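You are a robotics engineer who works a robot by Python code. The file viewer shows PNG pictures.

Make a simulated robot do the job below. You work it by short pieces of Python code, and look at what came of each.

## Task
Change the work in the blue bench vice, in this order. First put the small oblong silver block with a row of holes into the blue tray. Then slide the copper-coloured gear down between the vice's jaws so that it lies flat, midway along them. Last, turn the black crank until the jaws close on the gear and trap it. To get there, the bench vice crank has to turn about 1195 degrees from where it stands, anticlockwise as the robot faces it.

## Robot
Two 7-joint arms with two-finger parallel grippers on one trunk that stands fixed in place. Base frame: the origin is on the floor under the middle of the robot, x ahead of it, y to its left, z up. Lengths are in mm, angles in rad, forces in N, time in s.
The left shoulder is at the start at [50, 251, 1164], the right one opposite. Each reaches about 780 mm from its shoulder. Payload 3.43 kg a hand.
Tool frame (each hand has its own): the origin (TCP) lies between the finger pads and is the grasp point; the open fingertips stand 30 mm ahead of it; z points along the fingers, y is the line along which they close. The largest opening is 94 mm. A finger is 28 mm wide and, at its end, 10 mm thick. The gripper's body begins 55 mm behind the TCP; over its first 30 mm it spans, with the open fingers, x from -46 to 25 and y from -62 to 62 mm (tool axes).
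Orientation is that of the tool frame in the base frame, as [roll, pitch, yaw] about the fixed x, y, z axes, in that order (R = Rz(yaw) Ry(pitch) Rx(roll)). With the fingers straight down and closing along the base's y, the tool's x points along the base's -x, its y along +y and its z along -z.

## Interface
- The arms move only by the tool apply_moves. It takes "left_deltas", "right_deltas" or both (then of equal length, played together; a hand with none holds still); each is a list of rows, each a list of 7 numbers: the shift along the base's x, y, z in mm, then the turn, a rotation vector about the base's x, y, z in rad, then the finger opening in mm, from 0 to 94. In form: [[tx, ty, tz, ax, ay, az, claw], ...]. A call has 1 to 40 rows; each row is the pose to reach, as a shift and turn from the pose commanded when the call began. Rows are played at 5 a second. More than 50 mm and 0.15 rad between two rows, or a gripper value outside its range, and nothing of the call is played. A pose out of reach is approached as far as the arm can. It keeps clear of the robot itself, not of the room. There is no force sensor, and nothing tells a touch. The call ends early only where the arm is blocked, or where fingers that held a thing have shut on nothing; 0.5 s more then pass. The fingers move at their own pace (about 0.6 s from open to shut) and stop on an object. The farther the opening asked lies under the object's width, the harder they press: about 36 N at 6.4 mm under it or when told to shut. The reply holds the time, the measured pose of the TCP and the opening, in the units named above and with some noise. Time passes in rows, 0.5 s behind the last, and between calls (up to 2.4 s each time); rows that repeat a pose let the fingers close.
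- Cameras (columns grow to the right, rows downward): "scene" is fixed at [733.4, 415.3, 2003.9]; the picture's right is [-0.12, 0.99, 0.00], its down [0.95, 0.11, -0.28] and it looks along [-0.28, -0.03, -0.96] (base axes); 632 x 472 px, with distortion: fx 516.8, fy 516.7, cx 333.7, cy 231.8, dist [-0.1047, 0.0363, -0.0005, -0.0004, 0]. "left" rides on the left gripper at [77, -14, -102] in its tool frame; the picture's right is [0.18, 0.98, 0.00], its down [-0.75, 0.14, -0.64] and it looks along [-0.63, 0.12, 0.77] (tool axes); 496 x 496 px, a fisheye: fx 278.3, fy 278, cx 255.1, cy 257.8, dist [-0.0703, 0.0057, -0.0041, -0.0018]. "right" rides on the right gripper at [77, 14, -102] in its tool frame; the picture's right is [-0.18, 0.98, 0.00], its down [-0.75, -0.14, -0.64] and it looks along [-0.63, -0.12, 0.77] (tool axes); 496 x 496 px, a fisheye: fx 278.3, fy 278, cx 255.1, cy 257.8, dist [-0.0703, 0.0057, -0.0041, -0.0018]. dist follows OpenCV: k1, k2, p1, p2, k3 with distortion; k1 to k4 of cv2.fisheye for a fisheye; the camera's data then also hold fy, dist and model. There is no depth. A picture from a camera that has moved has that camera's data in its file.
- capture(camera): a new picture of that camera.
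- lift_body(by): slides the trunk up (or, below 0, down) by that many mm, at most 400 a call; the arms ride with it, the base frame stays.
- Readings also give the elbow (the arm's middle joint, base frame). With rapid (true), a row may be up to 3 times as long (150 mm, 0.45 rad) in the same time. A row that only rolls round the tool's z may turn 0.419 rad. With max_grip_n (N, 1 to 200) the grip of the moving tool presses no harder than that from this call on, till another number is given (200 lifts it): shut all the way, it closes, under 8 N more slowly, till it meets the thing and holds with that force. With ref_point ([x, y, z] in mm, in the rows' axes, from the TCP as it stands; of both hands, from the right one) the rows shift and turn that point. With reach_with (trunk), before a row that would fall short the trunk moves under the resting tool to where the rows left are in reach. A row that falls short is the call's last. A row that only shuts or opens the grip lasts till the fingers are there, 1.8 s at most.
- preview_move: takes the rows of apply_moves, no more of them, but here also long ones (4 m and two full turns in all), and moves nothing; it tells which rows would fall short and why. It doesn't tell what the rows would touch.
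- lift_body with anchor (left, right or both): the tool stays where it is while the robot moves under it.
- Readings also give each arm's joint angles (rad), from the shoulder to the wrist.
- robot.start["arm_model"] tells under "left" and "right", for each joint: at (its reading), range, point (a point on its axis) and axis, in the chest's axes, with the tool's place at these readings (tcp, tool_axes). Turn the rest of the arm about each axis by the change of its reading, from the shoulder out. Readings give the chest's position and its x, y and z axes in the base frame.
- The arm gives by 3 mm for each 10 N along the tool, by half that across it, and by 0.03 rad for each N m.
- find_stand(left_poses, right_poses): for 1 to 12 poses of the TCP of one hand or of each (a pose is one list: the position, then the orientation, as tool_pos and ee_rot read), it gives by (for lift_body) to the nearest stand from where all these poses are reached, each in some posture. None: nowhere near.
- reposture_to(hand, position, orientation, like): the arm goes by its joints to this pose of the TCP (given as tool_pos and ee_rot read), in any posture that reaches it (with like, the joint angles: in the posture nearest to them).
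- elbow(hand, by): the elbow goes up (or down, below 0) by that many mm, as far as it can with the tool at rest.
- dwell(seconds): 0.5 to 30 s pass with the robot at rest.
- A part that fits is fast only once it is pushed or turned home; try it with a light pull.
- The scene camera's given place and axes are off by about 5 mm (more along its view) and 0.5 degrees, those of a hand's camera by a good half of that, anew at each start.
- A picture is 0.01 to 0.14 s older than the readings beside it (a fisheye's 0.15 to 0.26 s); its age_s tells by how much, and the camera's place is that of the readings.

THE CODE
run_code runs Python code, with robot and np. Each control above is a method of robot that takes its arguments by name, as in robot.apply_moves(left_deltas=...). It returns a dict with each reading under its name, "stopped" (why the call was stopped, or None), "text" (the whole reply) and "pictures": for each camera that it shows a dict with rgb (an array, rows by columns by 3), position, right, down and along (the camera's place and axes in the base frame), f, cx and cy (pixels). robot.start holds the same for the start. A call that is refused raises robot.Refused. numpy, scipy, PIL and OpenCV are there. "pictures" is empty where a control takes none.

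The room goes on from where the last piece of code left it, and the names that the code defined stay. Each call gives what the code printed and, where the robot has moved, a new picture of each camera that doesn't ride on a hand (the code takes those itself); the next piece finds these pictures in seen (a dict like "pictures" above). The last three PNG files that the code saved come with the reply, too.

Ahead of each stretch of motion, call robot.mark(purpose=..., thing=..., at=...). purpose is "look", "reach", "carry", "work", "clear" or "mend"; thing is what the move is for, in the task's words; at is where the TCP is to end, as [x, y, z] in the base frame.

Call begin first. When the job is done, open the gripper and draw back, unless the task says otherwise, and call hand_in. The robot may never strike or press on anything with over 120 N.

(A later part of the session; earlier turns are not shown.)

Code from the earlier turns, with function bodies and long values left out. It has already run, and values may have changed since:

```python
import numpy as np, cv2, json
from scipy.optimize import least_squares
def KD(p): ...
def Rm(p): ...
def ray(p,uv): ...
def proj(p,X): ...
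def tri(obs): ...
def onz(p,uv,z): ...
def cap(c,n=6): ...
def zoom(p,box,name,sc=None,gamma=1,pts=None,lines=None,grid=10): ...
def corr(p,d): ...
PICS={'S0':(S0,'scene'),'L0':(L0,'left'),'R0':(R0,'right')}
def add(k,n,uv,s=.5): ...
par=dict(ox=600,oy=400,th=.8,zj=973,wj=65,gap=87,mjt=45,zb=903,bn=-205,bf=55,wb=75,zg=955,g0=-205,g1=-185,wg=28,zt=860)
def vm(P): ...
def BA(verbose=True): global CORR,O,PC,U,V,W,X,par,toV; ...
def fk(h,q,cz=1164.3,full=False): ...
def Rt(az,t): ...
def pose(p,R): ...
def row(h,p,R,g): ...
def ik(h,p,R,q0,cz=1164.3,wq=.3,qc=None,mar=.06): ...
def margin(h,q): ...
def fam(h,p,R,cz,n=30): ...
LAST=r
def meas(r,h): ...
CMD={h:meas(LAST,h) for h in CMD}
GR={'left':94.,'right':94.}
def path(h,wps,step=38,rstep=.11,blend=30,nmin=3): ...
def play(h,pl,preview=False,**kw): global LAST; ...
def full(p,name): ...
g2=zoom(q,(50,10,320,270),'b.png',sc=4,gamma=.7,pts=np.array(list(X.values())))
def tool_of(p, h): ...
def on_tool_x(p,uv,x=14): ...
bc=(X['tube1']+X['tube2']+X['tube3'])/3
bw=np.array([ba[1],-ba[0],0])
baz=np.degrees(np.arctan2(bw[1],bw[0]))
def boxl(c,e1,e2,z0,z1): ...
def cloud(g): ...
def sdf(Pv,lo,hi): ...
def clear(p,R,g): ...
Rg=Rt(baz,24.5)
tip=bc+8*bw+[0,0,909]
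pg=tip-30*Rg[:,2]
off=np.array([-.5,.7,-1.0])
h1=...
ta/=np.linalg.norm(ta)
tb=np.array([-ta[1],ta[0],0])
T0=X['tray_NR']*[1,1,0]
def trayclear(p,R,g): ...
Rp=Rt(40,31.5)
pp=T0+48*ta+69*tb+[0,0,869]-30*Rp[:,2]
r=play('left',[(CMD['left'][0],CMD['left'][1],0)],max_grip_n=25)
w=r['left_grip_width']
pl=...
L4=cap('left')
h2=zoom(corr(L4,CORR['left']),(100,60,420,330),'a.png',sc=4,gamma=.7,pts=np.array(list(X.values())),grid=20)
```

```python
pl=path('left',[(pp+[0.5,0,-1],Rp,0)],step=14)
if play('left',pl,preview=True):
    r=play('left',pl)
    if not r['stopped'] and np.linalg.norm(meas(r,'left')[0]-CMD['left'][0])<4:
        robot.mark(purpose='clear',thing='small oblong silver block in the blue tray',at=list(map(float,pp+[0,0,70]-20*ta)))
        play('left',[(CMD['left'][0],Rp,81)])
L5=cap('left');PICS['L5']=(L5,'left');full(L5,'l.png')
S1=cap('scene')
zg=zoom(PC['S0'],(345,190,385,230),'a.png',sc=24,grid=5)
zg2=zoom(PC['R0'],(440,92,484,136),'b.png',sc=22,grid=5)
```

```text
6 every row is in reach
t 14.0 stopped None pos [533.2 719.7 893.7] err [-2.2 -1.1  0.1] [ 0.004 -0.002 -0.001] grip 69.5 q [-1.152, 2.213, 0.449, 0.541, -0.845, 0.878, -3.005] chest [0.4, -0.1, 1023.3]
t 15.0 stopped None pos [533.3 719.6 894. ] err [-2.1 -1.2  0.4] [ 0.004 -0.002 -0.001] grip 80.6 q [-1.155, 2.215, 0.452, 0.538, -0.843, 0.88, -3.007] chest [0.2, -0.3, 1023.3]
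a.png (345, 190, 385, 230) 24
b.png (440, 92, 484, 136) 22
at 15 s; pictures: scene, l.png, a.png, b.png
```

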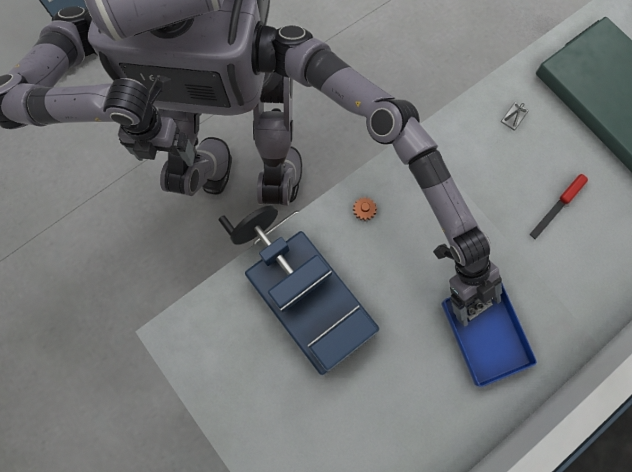

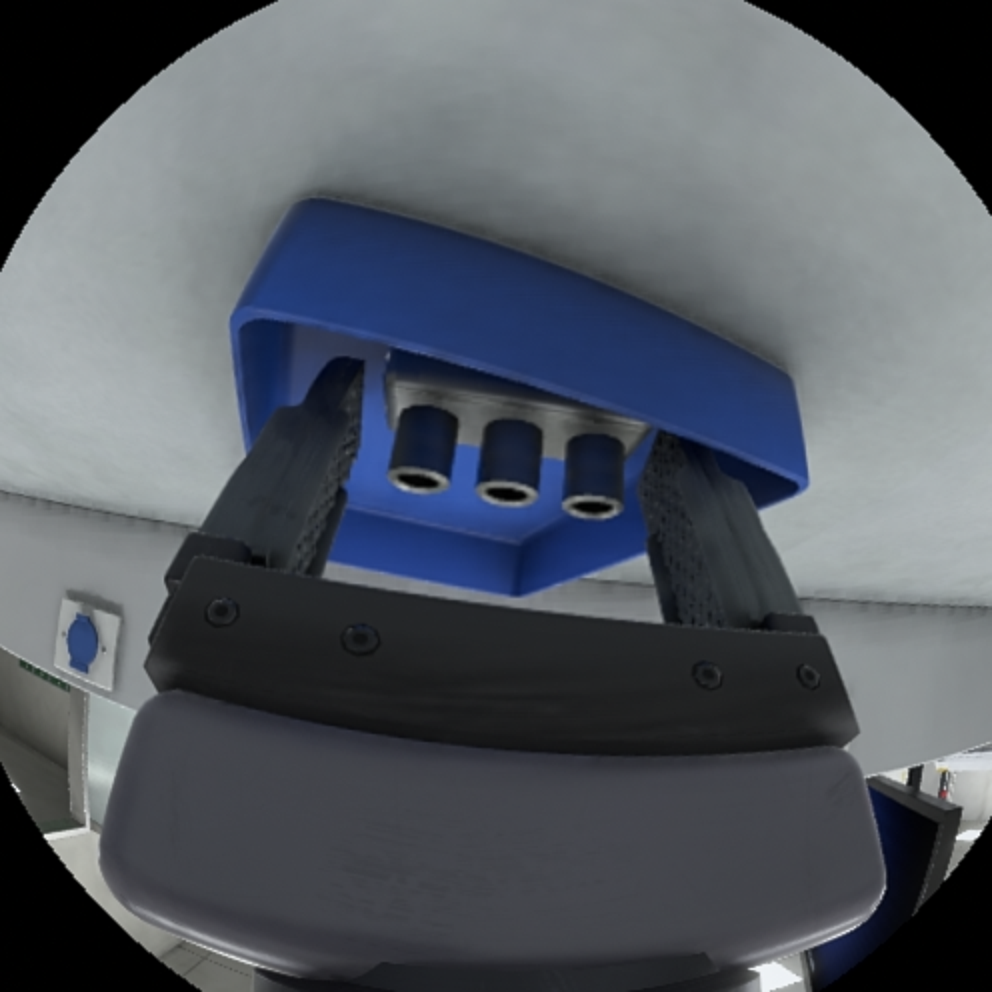

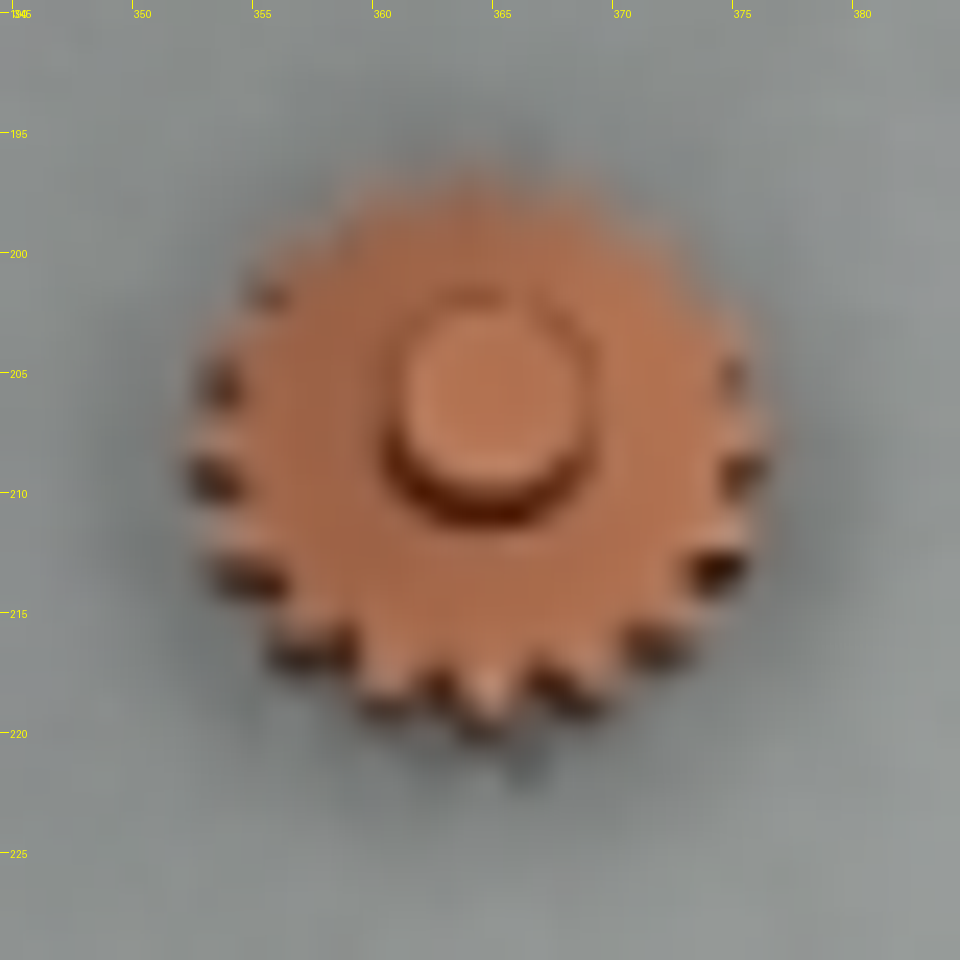

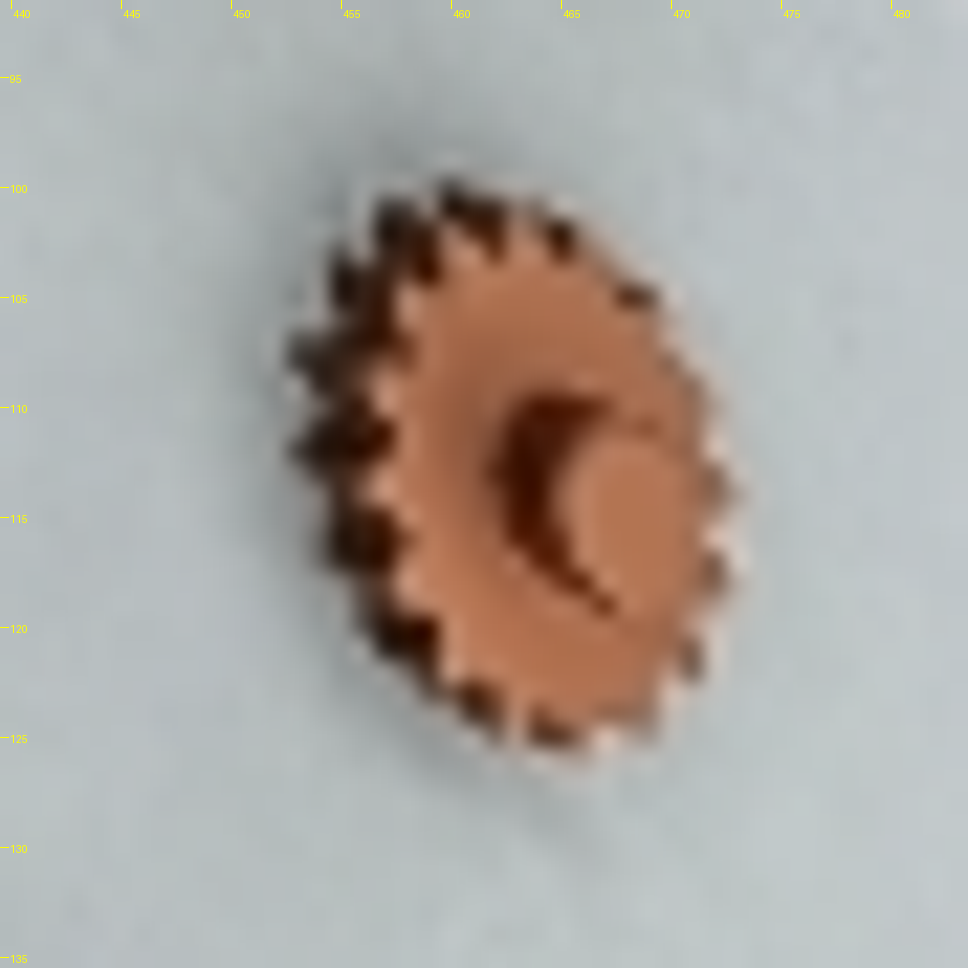

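```python
vaz=np.degrees(par['th']);Rq=Rt(vaz,13)
gc=(X['gear_hub_top']+X['gear_top_c'])/2*[1,1,0]
pq=gc+[0,0,867]-30*Rq[:,2]
pv=W(-32,0,913)-30*Rq[:,2]
up=pp+[0,0,70]-22*ta
print(robot.preview_move(left_deltas=[row('left',*w) for w in[(up,Rp,81),(pq-60*Rq[:,2],Rq,40),(pq,Rq,40),(pq+[30,-5,140],Rq,40),(pv+[0,0,95]-10*U,Rq,40),(pv,Rq,40)]])['text'])
pl=path('left',[(up,Rp,81),(pq-85*Rq[:,2],Rq,42),(pq-50*Rq[:,2],Rq,42)],step=30,blend=25)
print(np.round([np.r_[w[0],w[2]] for w in pl]))
if play('left',pl,preview=True):
    robot.mark(purpose='reach',thing='copper-coloured gear',at=list(map(float,pq)))
    play('left',pl)
L6=cap('left');PICS['L6']=(L6,'left');full(L6,'l.png')
h3=zoom(corr(L6,CORR['left']),(200,110,320,230),'a.png',sc=9,gamma=.8,pts=np.array(list(X.values())),grid=10)
```

```text
left hand would fall short: row 5 (row 5: joint 2 at its end (1 is at the shoulder); short by 6.0 mm and 0.0 rad; another posture of the arm reaches the last pose; with reach_with the robot looks for a place from which the rows are in reach)
[[532. 719. 905.  81.]
 [526. 716. 928.  81.]
 [517. 710. 954.  81.]
 [503. 693. 965.  78.]
 [485. 669. 967.  75.]
 [468. 644. 968.  72.]
 [450. 620. 969.  68.]
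 [433. 595. 971.  65.]
 [415. 571. 972.  61.]
 [398. 546. 973.  58.]
 [381. 522. 974.  54.]
 [363. 498. 976.  51.]
 [346. 473. 977.  47.]
 [329. 450. 977.  44.]
 [322. 439. 967.  42.]
 [323. 439. 953.  42.]
 [324. 441. 945.  42.]]
17 every row is in reach
t 18.9 stopped None pos [322.9 440.2 945.6] err [-1.3 -0.6  0.7] [-0.001 -0.001  0.   ] grip 43.6 q [0.232, 2.293, -0.258, 2.169, -1.168, 1.131, -1.97] chest [-0.2, 0.3, 1022.4]
a.png (200, 110, 320, 230) 9
at 19 s; pictures: scene, l.png, a.png
```

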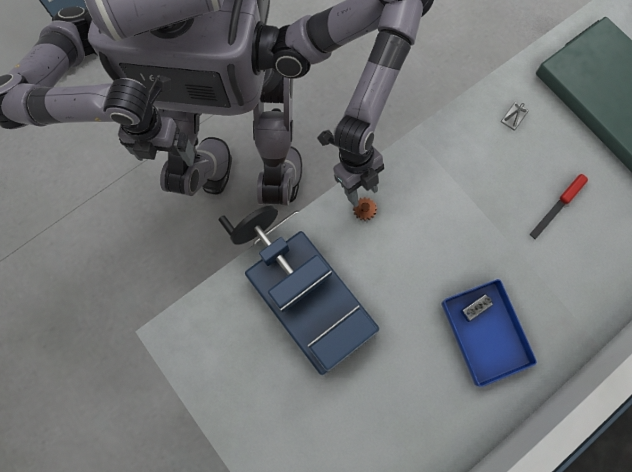

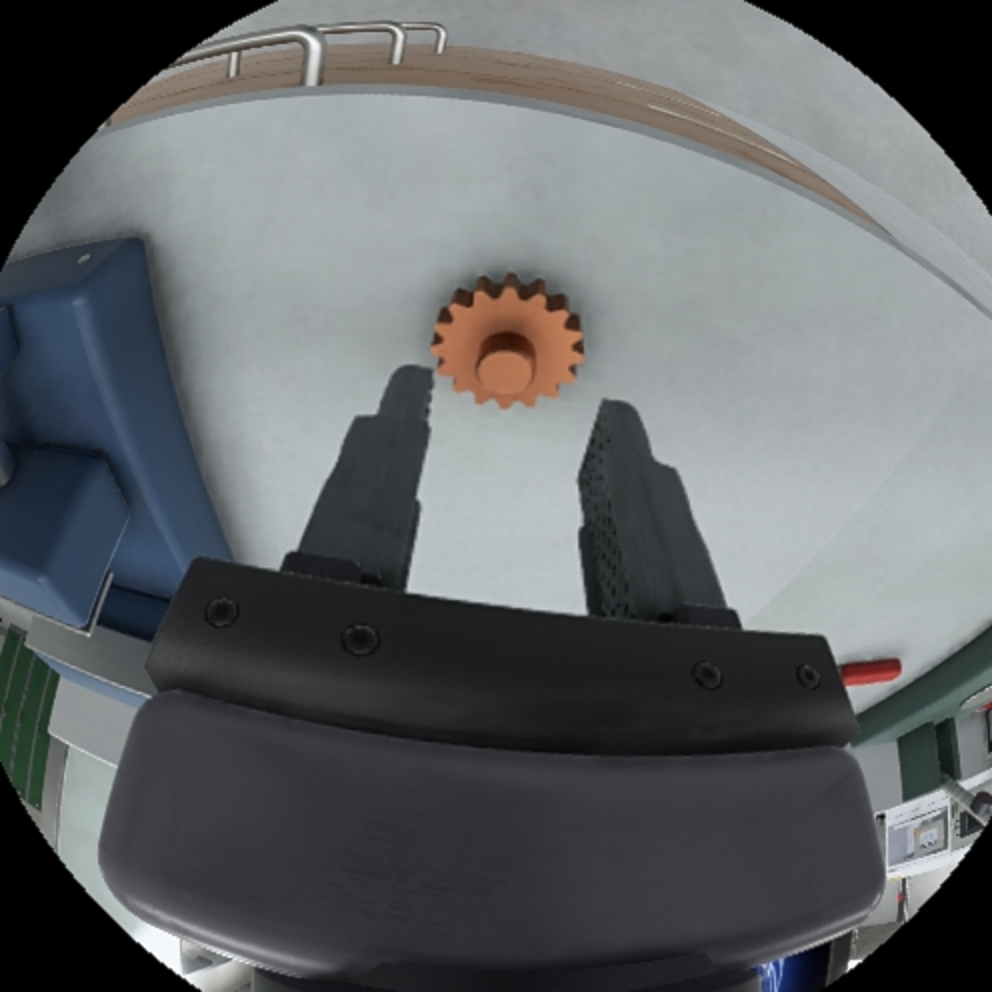

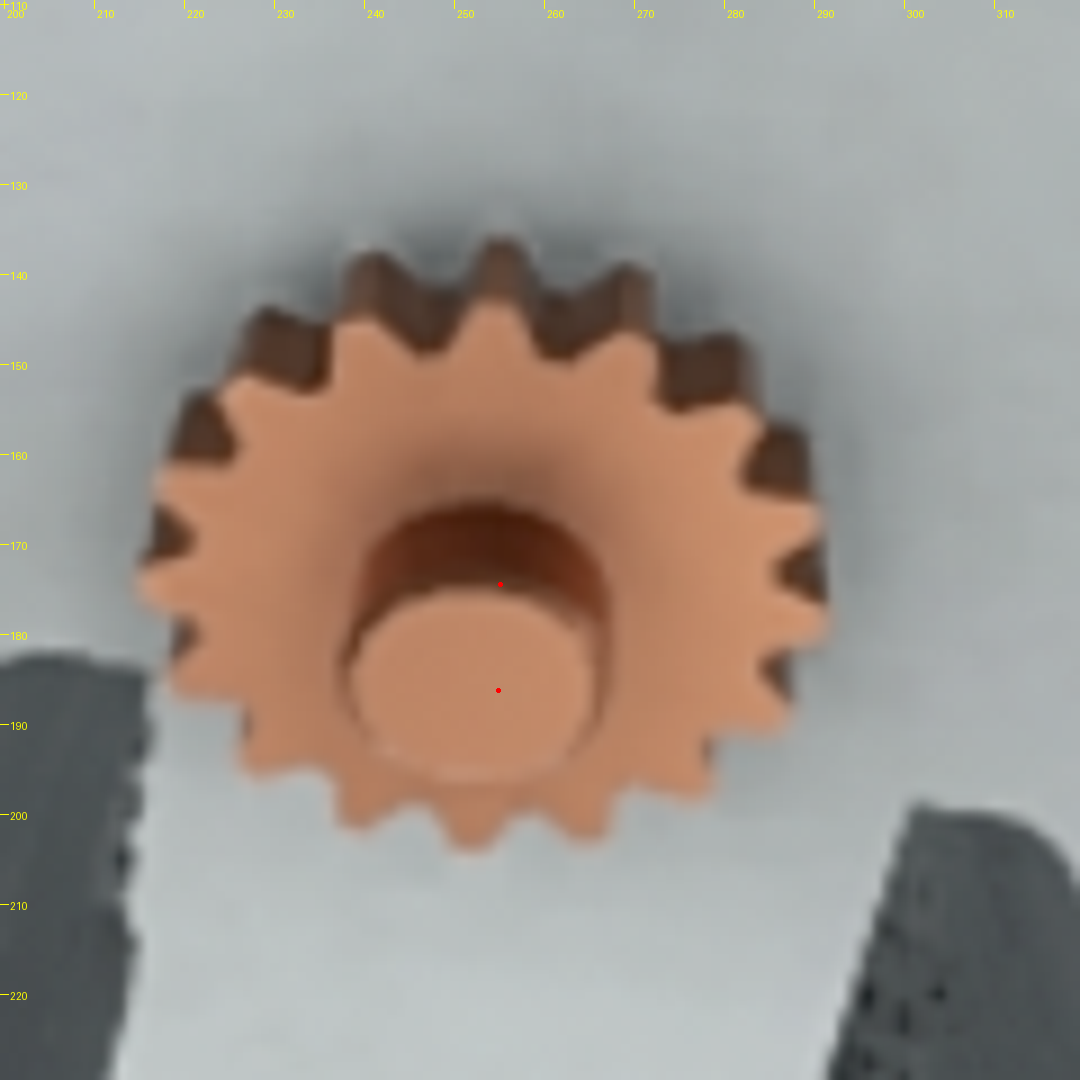

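```python
teeth=[(497,303),(630,332),(745,407),(817,512),(826,625),(784,722),(699,795),(590,840),(472,851),(353,826),(249,772),(175,686),(138,584),(160,473),(233,383),(355,320)]
print(len(teeth))
def circ(Pw):
    r=least_squares(lambda c:np.hypot(Pw[:,0]-c[0],Pw[:,1]-c[1])-c[2],[*Pw[:,:2].mean(0),28]);return r.x,r.fun.std()
q=corr(L6,CORR['left']);c,sd=circ(np.array([onz(q,h3(*t),861) for t in teeth]));print(c,sd)
add('gear_top_c','L6',proj(q,[c[0],c[1],861])[0],.3);add('gear_hub_top','L6',h3(471,686),.4)
add('base_bot_nearL','L6',(71,117.5),1.5);add('mj_front_L','L6',(45,317),1)
add('tray_NR','L4',h2(214,135),1.5);add('tray_NL','L4',h2(1130,474),1.5);add('tray_FL','L4',h2(638,808),1)
BA()
c,sd=circ(np.array([onz(PC['L6'],h3(*t),X['gear_top_c'][2]) for t in teeth]));print(c,sd)
t0=onz(PC['L6'],h3(497,303),X['gear_top_c'][2])
for dz in(8,9,10,11,12): print(dz,proj(PC['L6'],t0-[0,0,dz]),h3(503,236))
print([round(np.degrees(np.arctan2(*(onz(PC['L6'],h3(*t),X['gear_top_c'][2])[:2]-c[:2])[::-1]))-vaz,1) for t in teeth])
vaz=np.degrees(par['th']);gc=np.r_[c[:2],0];zt=X['gear_top_c'][2]
for az,t in[(45,13),(45,15),(45,17),(45,19),(36,13),(36,15),(36,17)]:
    R=Rt(az,t);R1_=Rt(45,t);pq=gc+[0,0,zt+6]-30*R1_[:,2];pv=W(-33,0,914)-30*R[:,2]
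    print(az,t,robot.preview_move(left_deltas=[row('left',*w) for w in[(pq,R1_,40),(pq+[30,-5,130],R1_,40),(pv+[0,0,88]-10*U,R,40),(pv,R,40)]])['text'][:130])
```

```text
16
[339.44073395 453.8279763   28.61026696] 0.10893128387991301
{'ox': (627.147, 1.648), 'oy': (414.059, 1.421), 'th': (0.782, 0.003), 'zj': (970.732, 1.969), 'wj': (63.459, 0.379), 'gap': (88.506, 0.792), 'mjt': (46.085, 0.856), 'zb': (898.988, 2.396), 'bn': (-213.819, 1.042), 'bf': (60.858, 1.287), 'wb': (76.531, 0.5), 'zg': (952.102, 2.256), 'g0': (-216.788, 1.065), 'g1': (-195.483, 1.106), 'wg': (28.509, 0.389), 'zt': (856.964, 2.589)}
scene [ 1.3588  0.6039  3.8429 -0.     -0.0105  0.0033]
left [-0.4577  0.8943  0.4547  0.001  -0.001   0.0029]
right [ 0.3628 -0.1598  3.5921  0.      0.0011 -0.0009]
blk_NLt [548.6 456.4 918.8] [-25.9  85.4 918.8]
file_tip [357.8 852.6 857. ] [117.9 501.  857. ]
gear_hub_top [338.4 453.3 876.6] [-177.2  231.4  876.6]
gear_top_c [338.9 454.1 862.9] [-176.3  231.6  862.9]
handle_end [421.6 143.8 927.8] [-336.3  -46.9  927.8]
tab_corner [683.4 -20.5 850.3] [-266.3 -348.   850.3]
tray_FL [649.5 856.6 887. ] [327.7 298.2 887. ]
tray_FLi [645.9 850.8 859.6] [321.1 296.6 859.6]
tray_NL [475.1 766.8 887.8] [140.6 357.4 887.8]
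tray_NR [536.3 646.2 886.8] [ 99.1 228.7 886.8]
tray_NRb [536.6 648.3 853.2] [100.8 230.  853.2]
tube1 [579.2 409.1 938.7] [-37.5  30.3 938.7]
tube2 [571.4 429.8 938.8] [-28.4  50.4 938.8]
tube3 [564.4 450.4 938.7] [-18.9  70.  938.7]
  res brg_near_R L0 [-0.1  1.1]
  res brg_far_R S0 [0.8 1.1]
  res mj_back_L L2 [ 2.1 -2.5]
  res mj_back_R L2 [-2.2  1.3]
  res blk_NLt L0 [-0.5 -1.5]
  res mj_front_L L3 [-1.7 -0.3]
  res base_bot_nearL L6 [-1.   2.7]
[338.91097114 454.22351449  28.25316481] 0.10759286997082068
8 [[255.24824168 137.95321188]] (255.38888888888889, 135.72222222222223)
9 [[255.31148436 137.32884381]] (255.38888888888889, 135.72222222222223)
10 [[255.37419002 136.71029292]] (255.38888888888889, 135.72222222222223)
11 [[255.43636468 136.09748644]] (255.38888888888889, 135.72222222222223)
12 [[255.49801426 135.49035266]] (255.38888888888889, 135.72222222222223)
[np.float64(-172.2), np.float64(-193.1), np.float64(-215.8), np.float64(120.6), np.float64(97.2), np.float64(74.8), np.float64(52.3), np.float64(29.8), np.float64(8.3), np.float64(-13.8), np.float64(-35.8), np.float64(-58.8), np.float64(-81.6), np.float64(-105.1), np.float64(-126.9), np.float64(-150.0)]
45 13 every row is in reach
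45 15 every row is in reach
45 17 every row is in reach
45 19 every row is in reach
36 13 every row is in reach
36 15 every row is in reach
36 17 every row is in reach
at 19 s; pictures: scene
```

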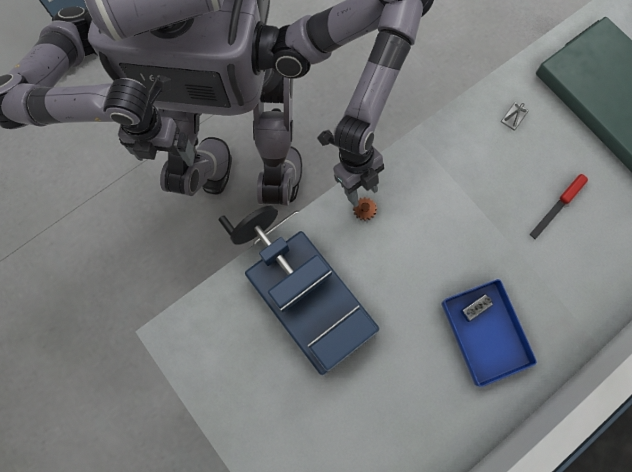

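```python
Rq=Rt(vaz-3,14);Rv=Rt(vaz,14)
pq=gc+1.0*U+[0,0,868.2]-30*Rq[:,2]
off=meas(LAST,'left')[0]-CMD['left'][0]
pl=path('left',[(pq-off,Rq,36)],step=18)
r=play('left',pl)
print(meas(r,'left')[0]-pq)
if not r['stopped']:
    r=play('left',[(CMD['left'][0],Rq,0)],max_grip_n=30)
PQ=meas(r,'left')
L7=cap('left');PICS['L7']=(L7,'left')
def ring(c,r,z,n=50): return np.array([[c[0]+r*np.cos(a),c[1]+r*np.sin(a),z] for a in np.linspace(0,2*np.pi,n)])
h4=zoom(corr(L7,CORR['left']),(185,130,325,270),'a.png',sc=8,gamma=.8,lines=[ring(gc,28.3,863),ring(gc,10,876.6)],grid=10)
```

```text
t 20.2 stopped None pos [334.8 451.2 896. ] err [-0.7  0.5 -0.7] [-0.005  0.     0.001] grip 37.7 q [0.119, 2.229, -0.312, 2.173, -1.321, 0.997, -1.951] chest [1.4, -0.3, 1023.8]
[ 0.58963899  1.10957475 -1.30887179]
t 21.6 stopped None pos [334.8 451.1 896.1] err [-0.7  0.4 -0.6] [-0.005  0.     0.001] grip 19.4 q [0.119, 2.229, -0.312, 2.173, -1.321, 0.997, -1.951] chest [1.4, -0.4, 1023.8]
a.png (185, 130, 325, 270) 8
at 22 s; pictures: scene, a.png
```

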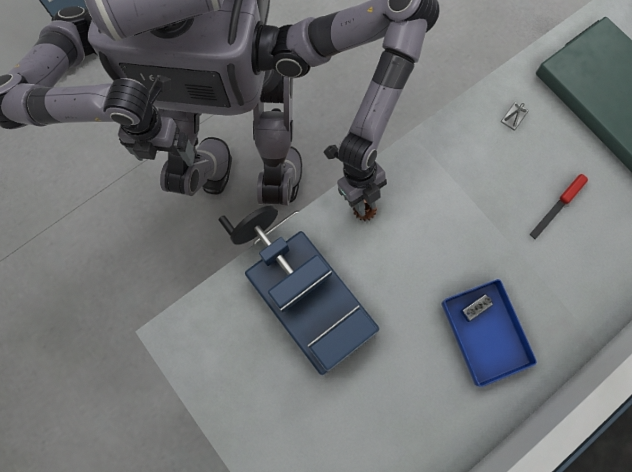

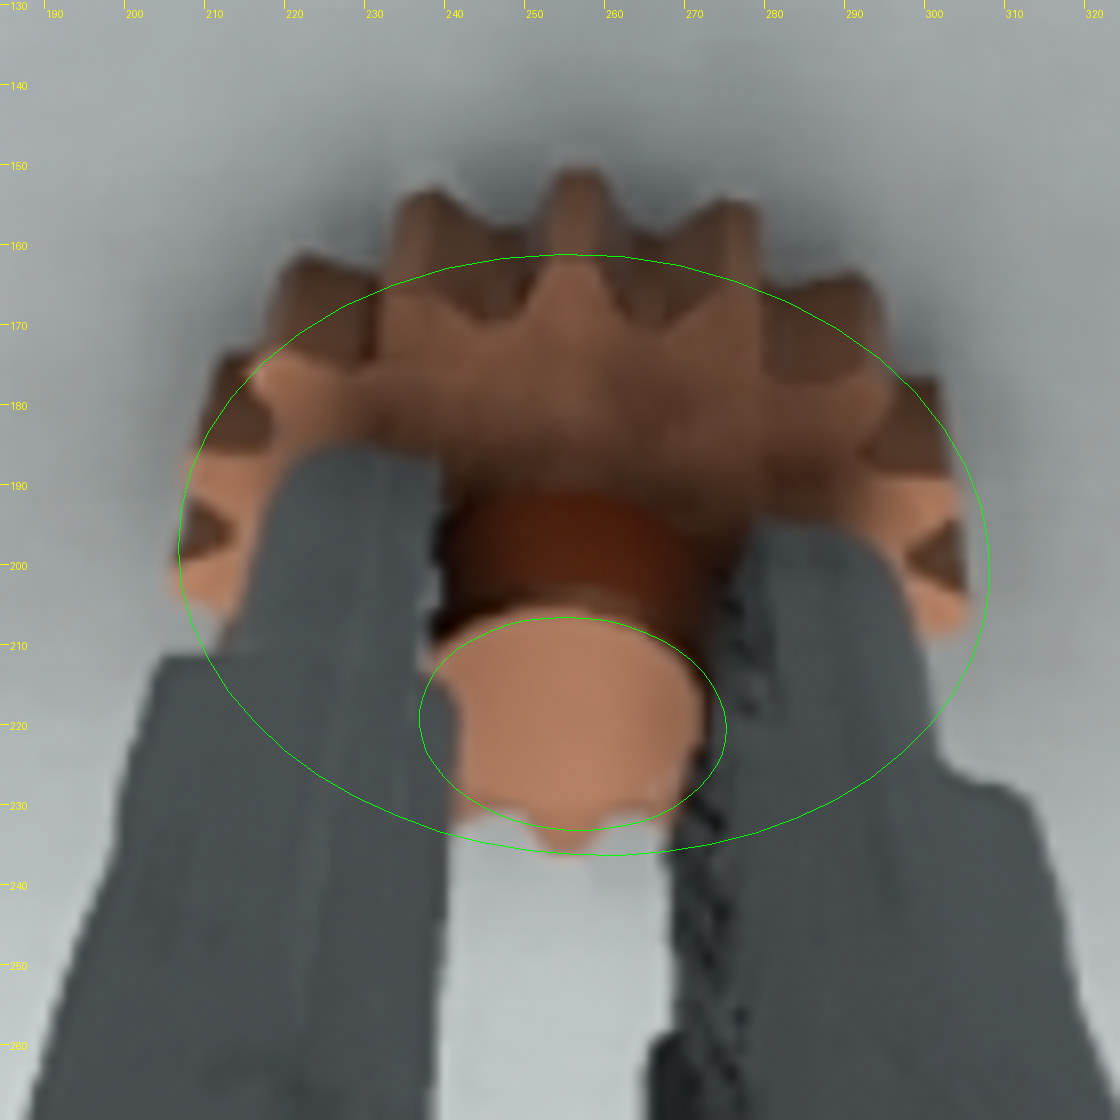

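```python
gin=PQ[1].T@(gc+[0,0,852]-PQ[0]);gin[1]=0;print(gin)
pv=W(-33,0,899)-Rv@gin
pl=path('left',[(pq+[12,0,85],Rq,0),(W(-115,135,1040),Rv,0),(pv+[0,0,90]-5*U,Rv,0)],step=30,blend=35)
print(np.round([toV(w[0]+w[1]@gin) for w in pl]))
if play('left',pl+[(pv,Rv,0)],preview=True):
    robot.mark(purpose='carry',thing="copper-coloured gear down between the vice's jaws",at=list(map(float,pv)))
    play('left',pl)
L8=cap('left');PICS['L8']=(L8,'left');full(L8,'l.png')
p_,R_=meas(LAST,'left');g_=p_+R_@gin;print(toV(g_))
h5=zoom(corr(L8,CORR['left']),(110,40,420,290),'a.png',sc=4,gamma=.8,lines=[ring(g_,28.3,g_[2]+11),ring(g_,10,g_[2]+24.6)],pts=np.array(list(X.values())),grid=20)
```

```text
[ 5.52852679  0.         44.0548772 ]
[[-175.  230.  864.]
 [-173.  228.  886.]
 [-170.  225.  913.]
 [-164.  216.  936.]
 [-154.  201.  953.]
 [-140.  180.  966.]
 [-126.  160.  980.]
 [-113.  139.  989.]
 [-100.  116.  994.]
 [ -87.   91.  994.]
 [ -73.   67.  992.]
 [ -60.   42.  991.]
 [ -49.   21.  990.]
 [ -42.    7.  989.]
 [ -38.   -0.  989.]]
16 every row is in reach
t 28.3 stopped None pos [ 597.4  384.2 1032.5] err [ 1.   0.6 -0.6] [ 0.003  0.001 -0.007] grip 19.4 q [1.988, 0.553, -1.724, 0.766, -1.581, 1.735, -2.199] chest [1.6, -0.3, 1023.6]
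[-36.78028718  -0.14944404 988.42522815]
a.png (110, 40, 420, 290) 4
at 28 s; pictures: scene, l.png, a.png
```

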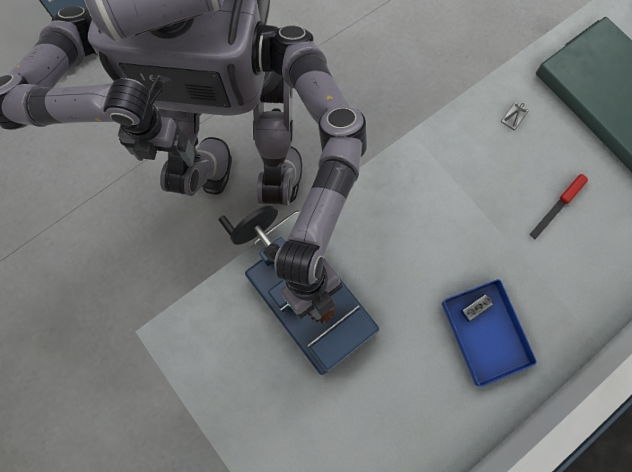

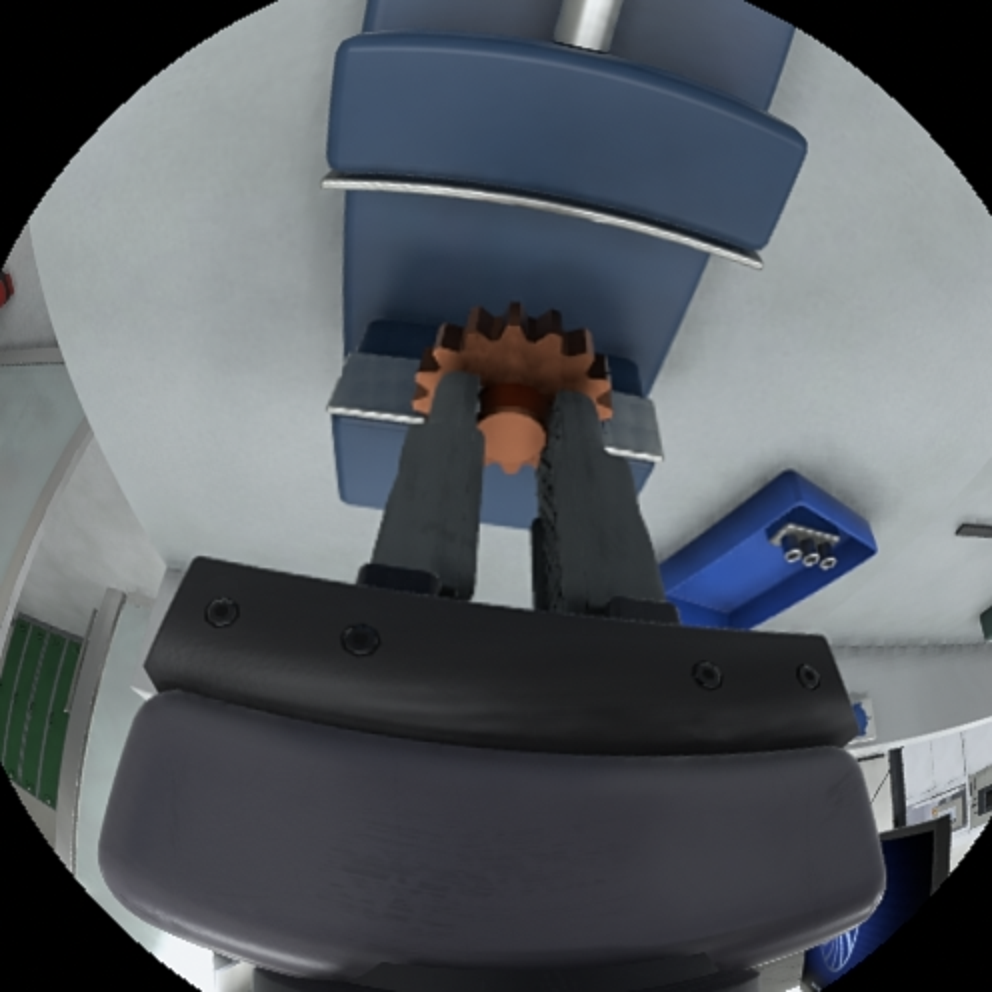

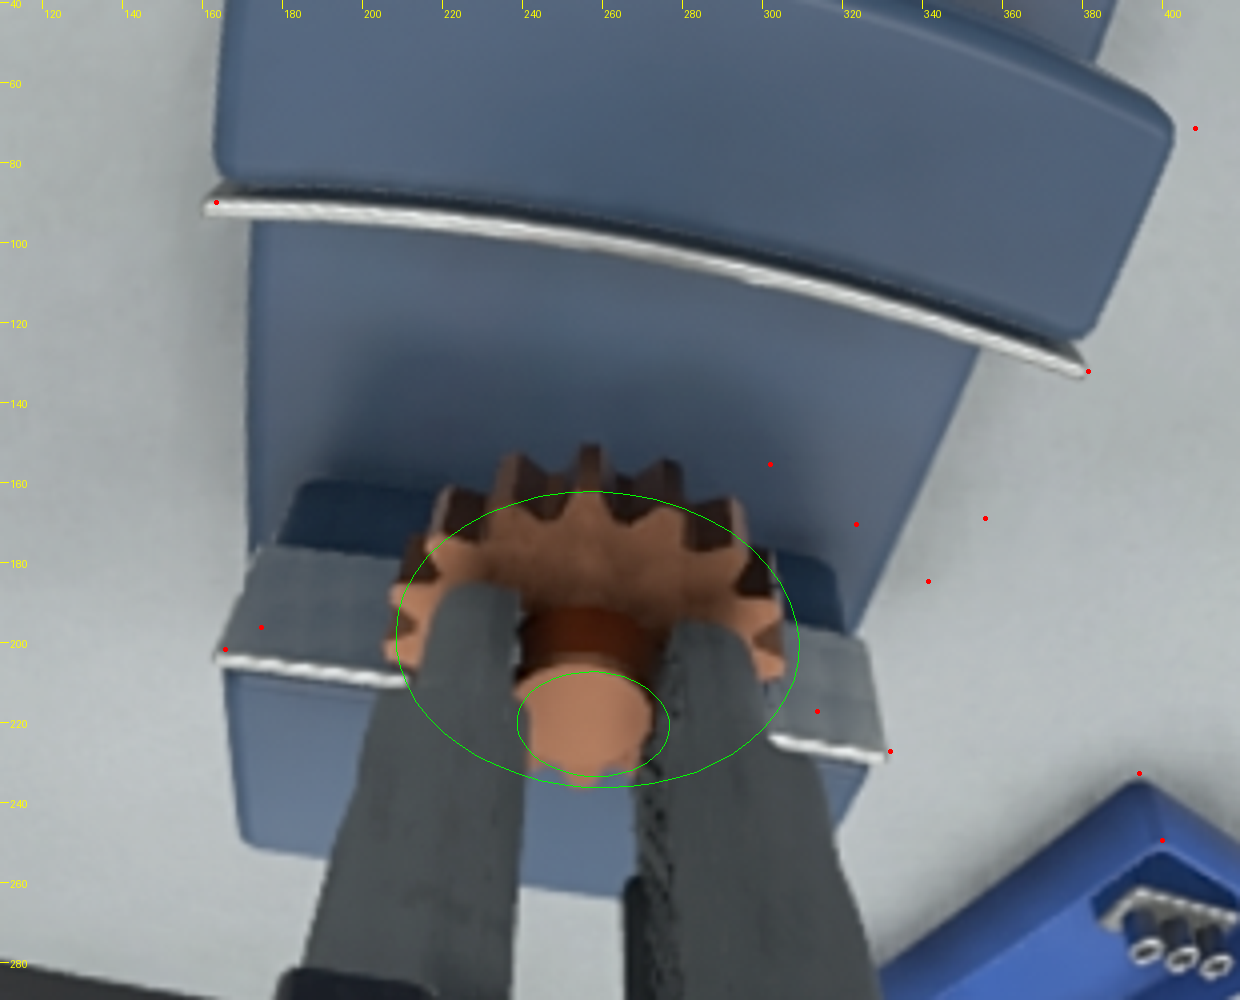

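```python
add('mj_front_R','L8',h5(203,214),.6);add('mj_front_L','L8',h5(1084,378),.6);add('fj_front_R','L8',h5(216,654),.6);add('fj_front_L','L8',h5(887,752),.6)
BA()
def on_u(p,uv,u):
    o,d=ray(p,uv);return toV(o+d*(u-(o-O)@U)/(d@U)).round(1)
print([on_u(PC['L8'],h5(*t),2.5) for t in[(320,479),(420,486),(800,554)]],[on_u(PC['L2'],g2(*t),2.5) for t in[(540,692),(660,672)]])
print(toV(g_))
pv=W(-33,0.3,898.7)-Rv@gin
off=meas(LAST,'left')[0]-CMD['left'][0]
pl=path('left',[(pv-off*.7,Rv,0)],step=18)
if play('left',pl,preview=True): play('left',pl)
L9=cap('left');PICS['L9']=(L9,'left');full(L9,'l.png')
p_,R_=meas(LAST,'left');g_=p_+R_@gin;print(toV(g_))
h6=zoom(corr(L9,CORR['left']),(185,130,325,270),'a.png',sc=8,gamma=.7,lines=[ring(g_,28.3,g_[2]+11),ring(g_,10,g_[2]+24.6)],grid=10)
```

```text
{'ox': (628.348, 1.12), 'oy': (414.962, 1.039), 'th': (0.783, 0.002), 'zj': (969.332, 1.555), 'wj': (64.028, 0.275), 'gap': (88.334, 0.539), 'mjt': (46.382, 0.885), 'zb': (897.097, 1.917), 'bn': (-213.951, 0.866), 'bf': (61.496, 1.236), 'wb': (76.855, 0.463), 'zg': (950.126, 1.777), 'g0': (-216.825, 0.886), 'g1': (-195.439, 0.989), 'wg': (28.617, 0.39), 'zt': (854.946, 2.107)}
scene [ 1.4353  0.8408  2.0545  0.001  -0.0111  0.0045]
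left [ 0.2432  0.1097  1.6359  0.0019 -0.001   0.004 ]
right [ 0.1814 -0.0995  4.364   0.0003  0.0005 -0.0002]
blk_NLt [549.7 457.8 917.1] [-25.5  85.9 917.1]
file_tip [358.  855.  854.7] [119.  502.5 854.7]
gear_hub_top [338.8 454.6 874.5] [-177.2  232.4  874.5]
gear_top_c [339.3 455.4 860.7] [-176.3  232.6  860.7]
handle_end [422.7 144.  925.8] [-336.9  -46.9  925.8]
tab_corner [685.6 -20.5 848.2] [-266.7 -348.9  848.2]
tray_FL [650.7 859.1 885.5] [329.3 298.9 885.5]
tray_FLi [647.1 853.5 857.8] [322.8 297.5 857.8]
tray_NL [475.6 768.9 885.9] [141.5 358.6 885.9]
tray_NR [537.  647.5 885.3] [ 99.4 229.2 885.3]
tray_NRb [537.5 650.3 851.3] [101.7 230.8 851.3]
tube1 [580.5 410.4 937.1] [-37.1  30.5 937.1]
tube2 [572.6 431.1 937.3] [-28.1  50.8 937.3]
tube3 [565.5 451.8 937.1] [-18.5  70.4 937.1]
  res brg_near_R L0 [-0.2  1.2]
  res brg_far_L S0 [1.1 0.7]
  res brg_far_R S0 [0.9 1.3]
  res mj_back_L L2 [ 2.1 -2.5]
  res mj_back_R L2 [-2.4  1.6]
  res blk_NLt L0 [-0.5 -1.5]
  res mj_front_L L3 [-1.1  0.1]
  res base_bot_nearL L6 [-1.   2.9]
[array([  2.5, -58.2, 906.5]), array([  2.5, -35.3, 904.8]), array([  2.5,  53.2, 906. ])] [array([  2.5, -38.5, 905.7]), array([  2.5,  -2.9, 906.2])]
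[-38.26822892   0.10981607 988.42522815]
8 every row is in reach
t 30.1 stopped None pos [599.4 387.8 946.2] err [-0.9  0.1  3. ] [ 0.002 -0.004 -0.005] grip 19.4 q [1.868, 0.658, -1.778, 0.956, -1.581, 1.564, -2.091] chest [1.1, -0.5, 1024.0]
[-34.17980326   1.08017024 902.14143631]
a.png (185, 130, 325, 270) 8
at 30 s; pictures: scene, l.png, a.png
```

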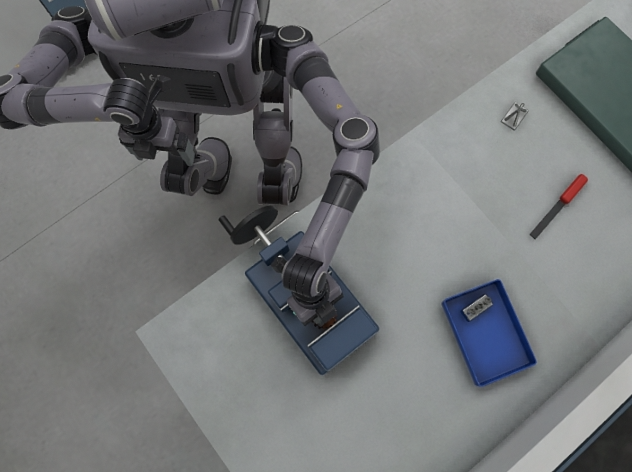

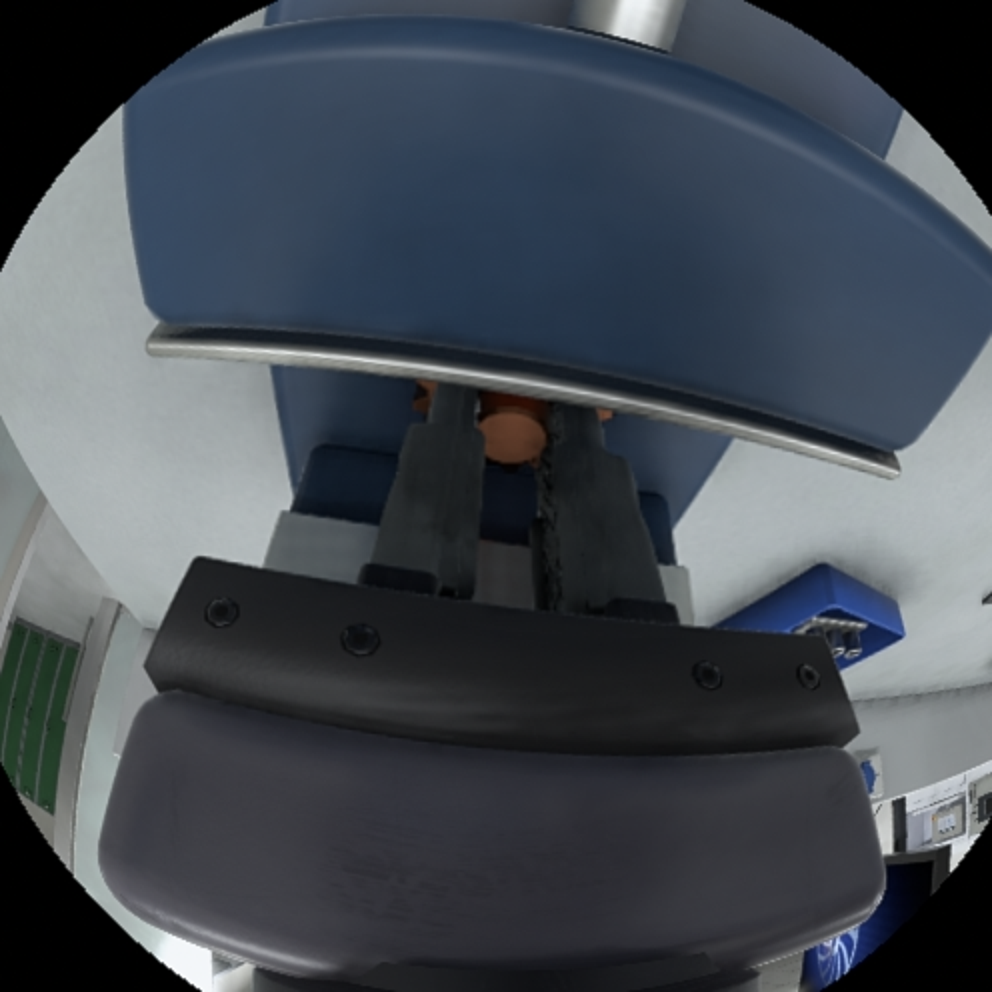

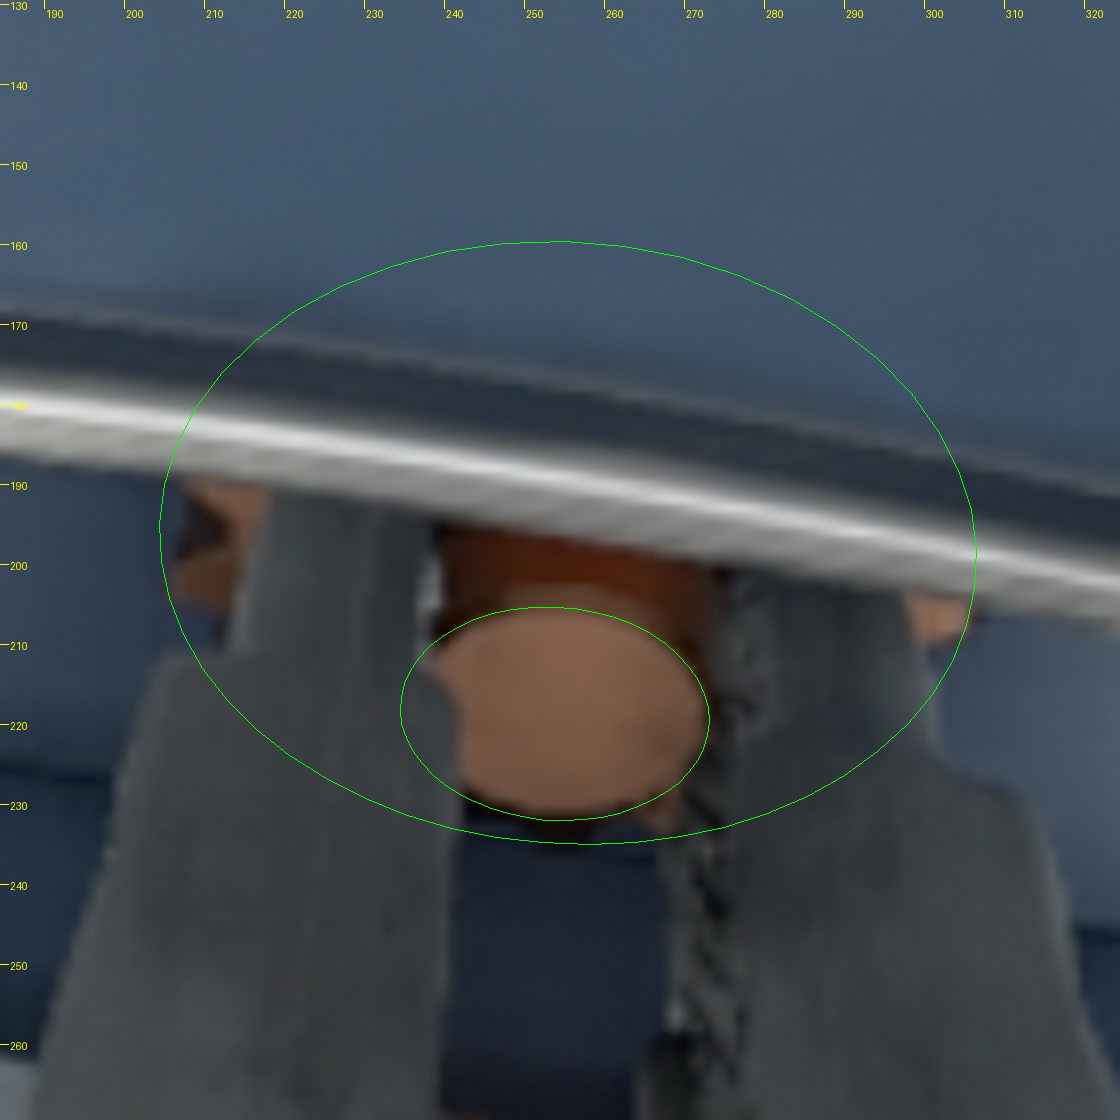

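```python
park=W(-110,160,1070)
robot.mark(purpose='clear',thing="copper-coloured gear in the vice",at=list(map(float,park)))
p0=CMD['left'][0]+[0,0,3]
pl=[(p0,Rv,36),(p0,Rv,36),(p0+[0,0,1],Rv,36)]
sv=CMD['left'],GR['left'];CMD['left']=(p0+[0,0,1],Rv);GR['left']=36
pl+=path('left',[(p0+[0,0,105]-12*U,Rv,36),(park,Rt(vaz-8,14),36)],step=30,blend=25)
CMD['left'],GR['left']=sv
print(np.round([toV(w[0]) for w in pl]))
if play('left',pl,preview=True): play('left',pl)
L10=cap('left');PICS['L10']=(L10,'left');full(L10,'l.png')
S2=cap('scene');PICS['S2']=(S2,'scene')
k1=zoom(corr(S2,CORR['scene']),(265,255,385,375),'a.png',sc=9,gamma=.7,pts=[W(-34,0,927),W(-34,0,913)])
```

```text
[[ -39.    0.  946.]
 [ -39.    0.  946.]
 [ -39.    0.  947.]
 [ -40.    0.  958.]
 [ -43.    0.  980.]
 [ -46.    0. 1008.]
 [ -50.    2. 1035.]
 [ -56.   14. 1051.]
 [ -65.   38. 1056.]
 [ -74.   64. 1059.]
 [ -84.   90. 1062.]
 [ -94.  116. 1065.]
 [-102.  138. 1067.]
 [-107.  153. 1069.]
 [-110.  160. 1070.]]
15 every row is in reach
t 33.5 stopped None pos [ 434.6  452.2 1073.1] err [-2.9  1.5  3.1] [ 0.002 -0.003  0.001] grip 36.3 q [2.258, 1.129, -1.707, 1.511, -1.524, 1.943, -2.161] chest [1.4, -0.4, 1023.7]
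a.png (265, 255, 385, 375) 9
at 33 s; pictures: scene, l.png, a.png
```

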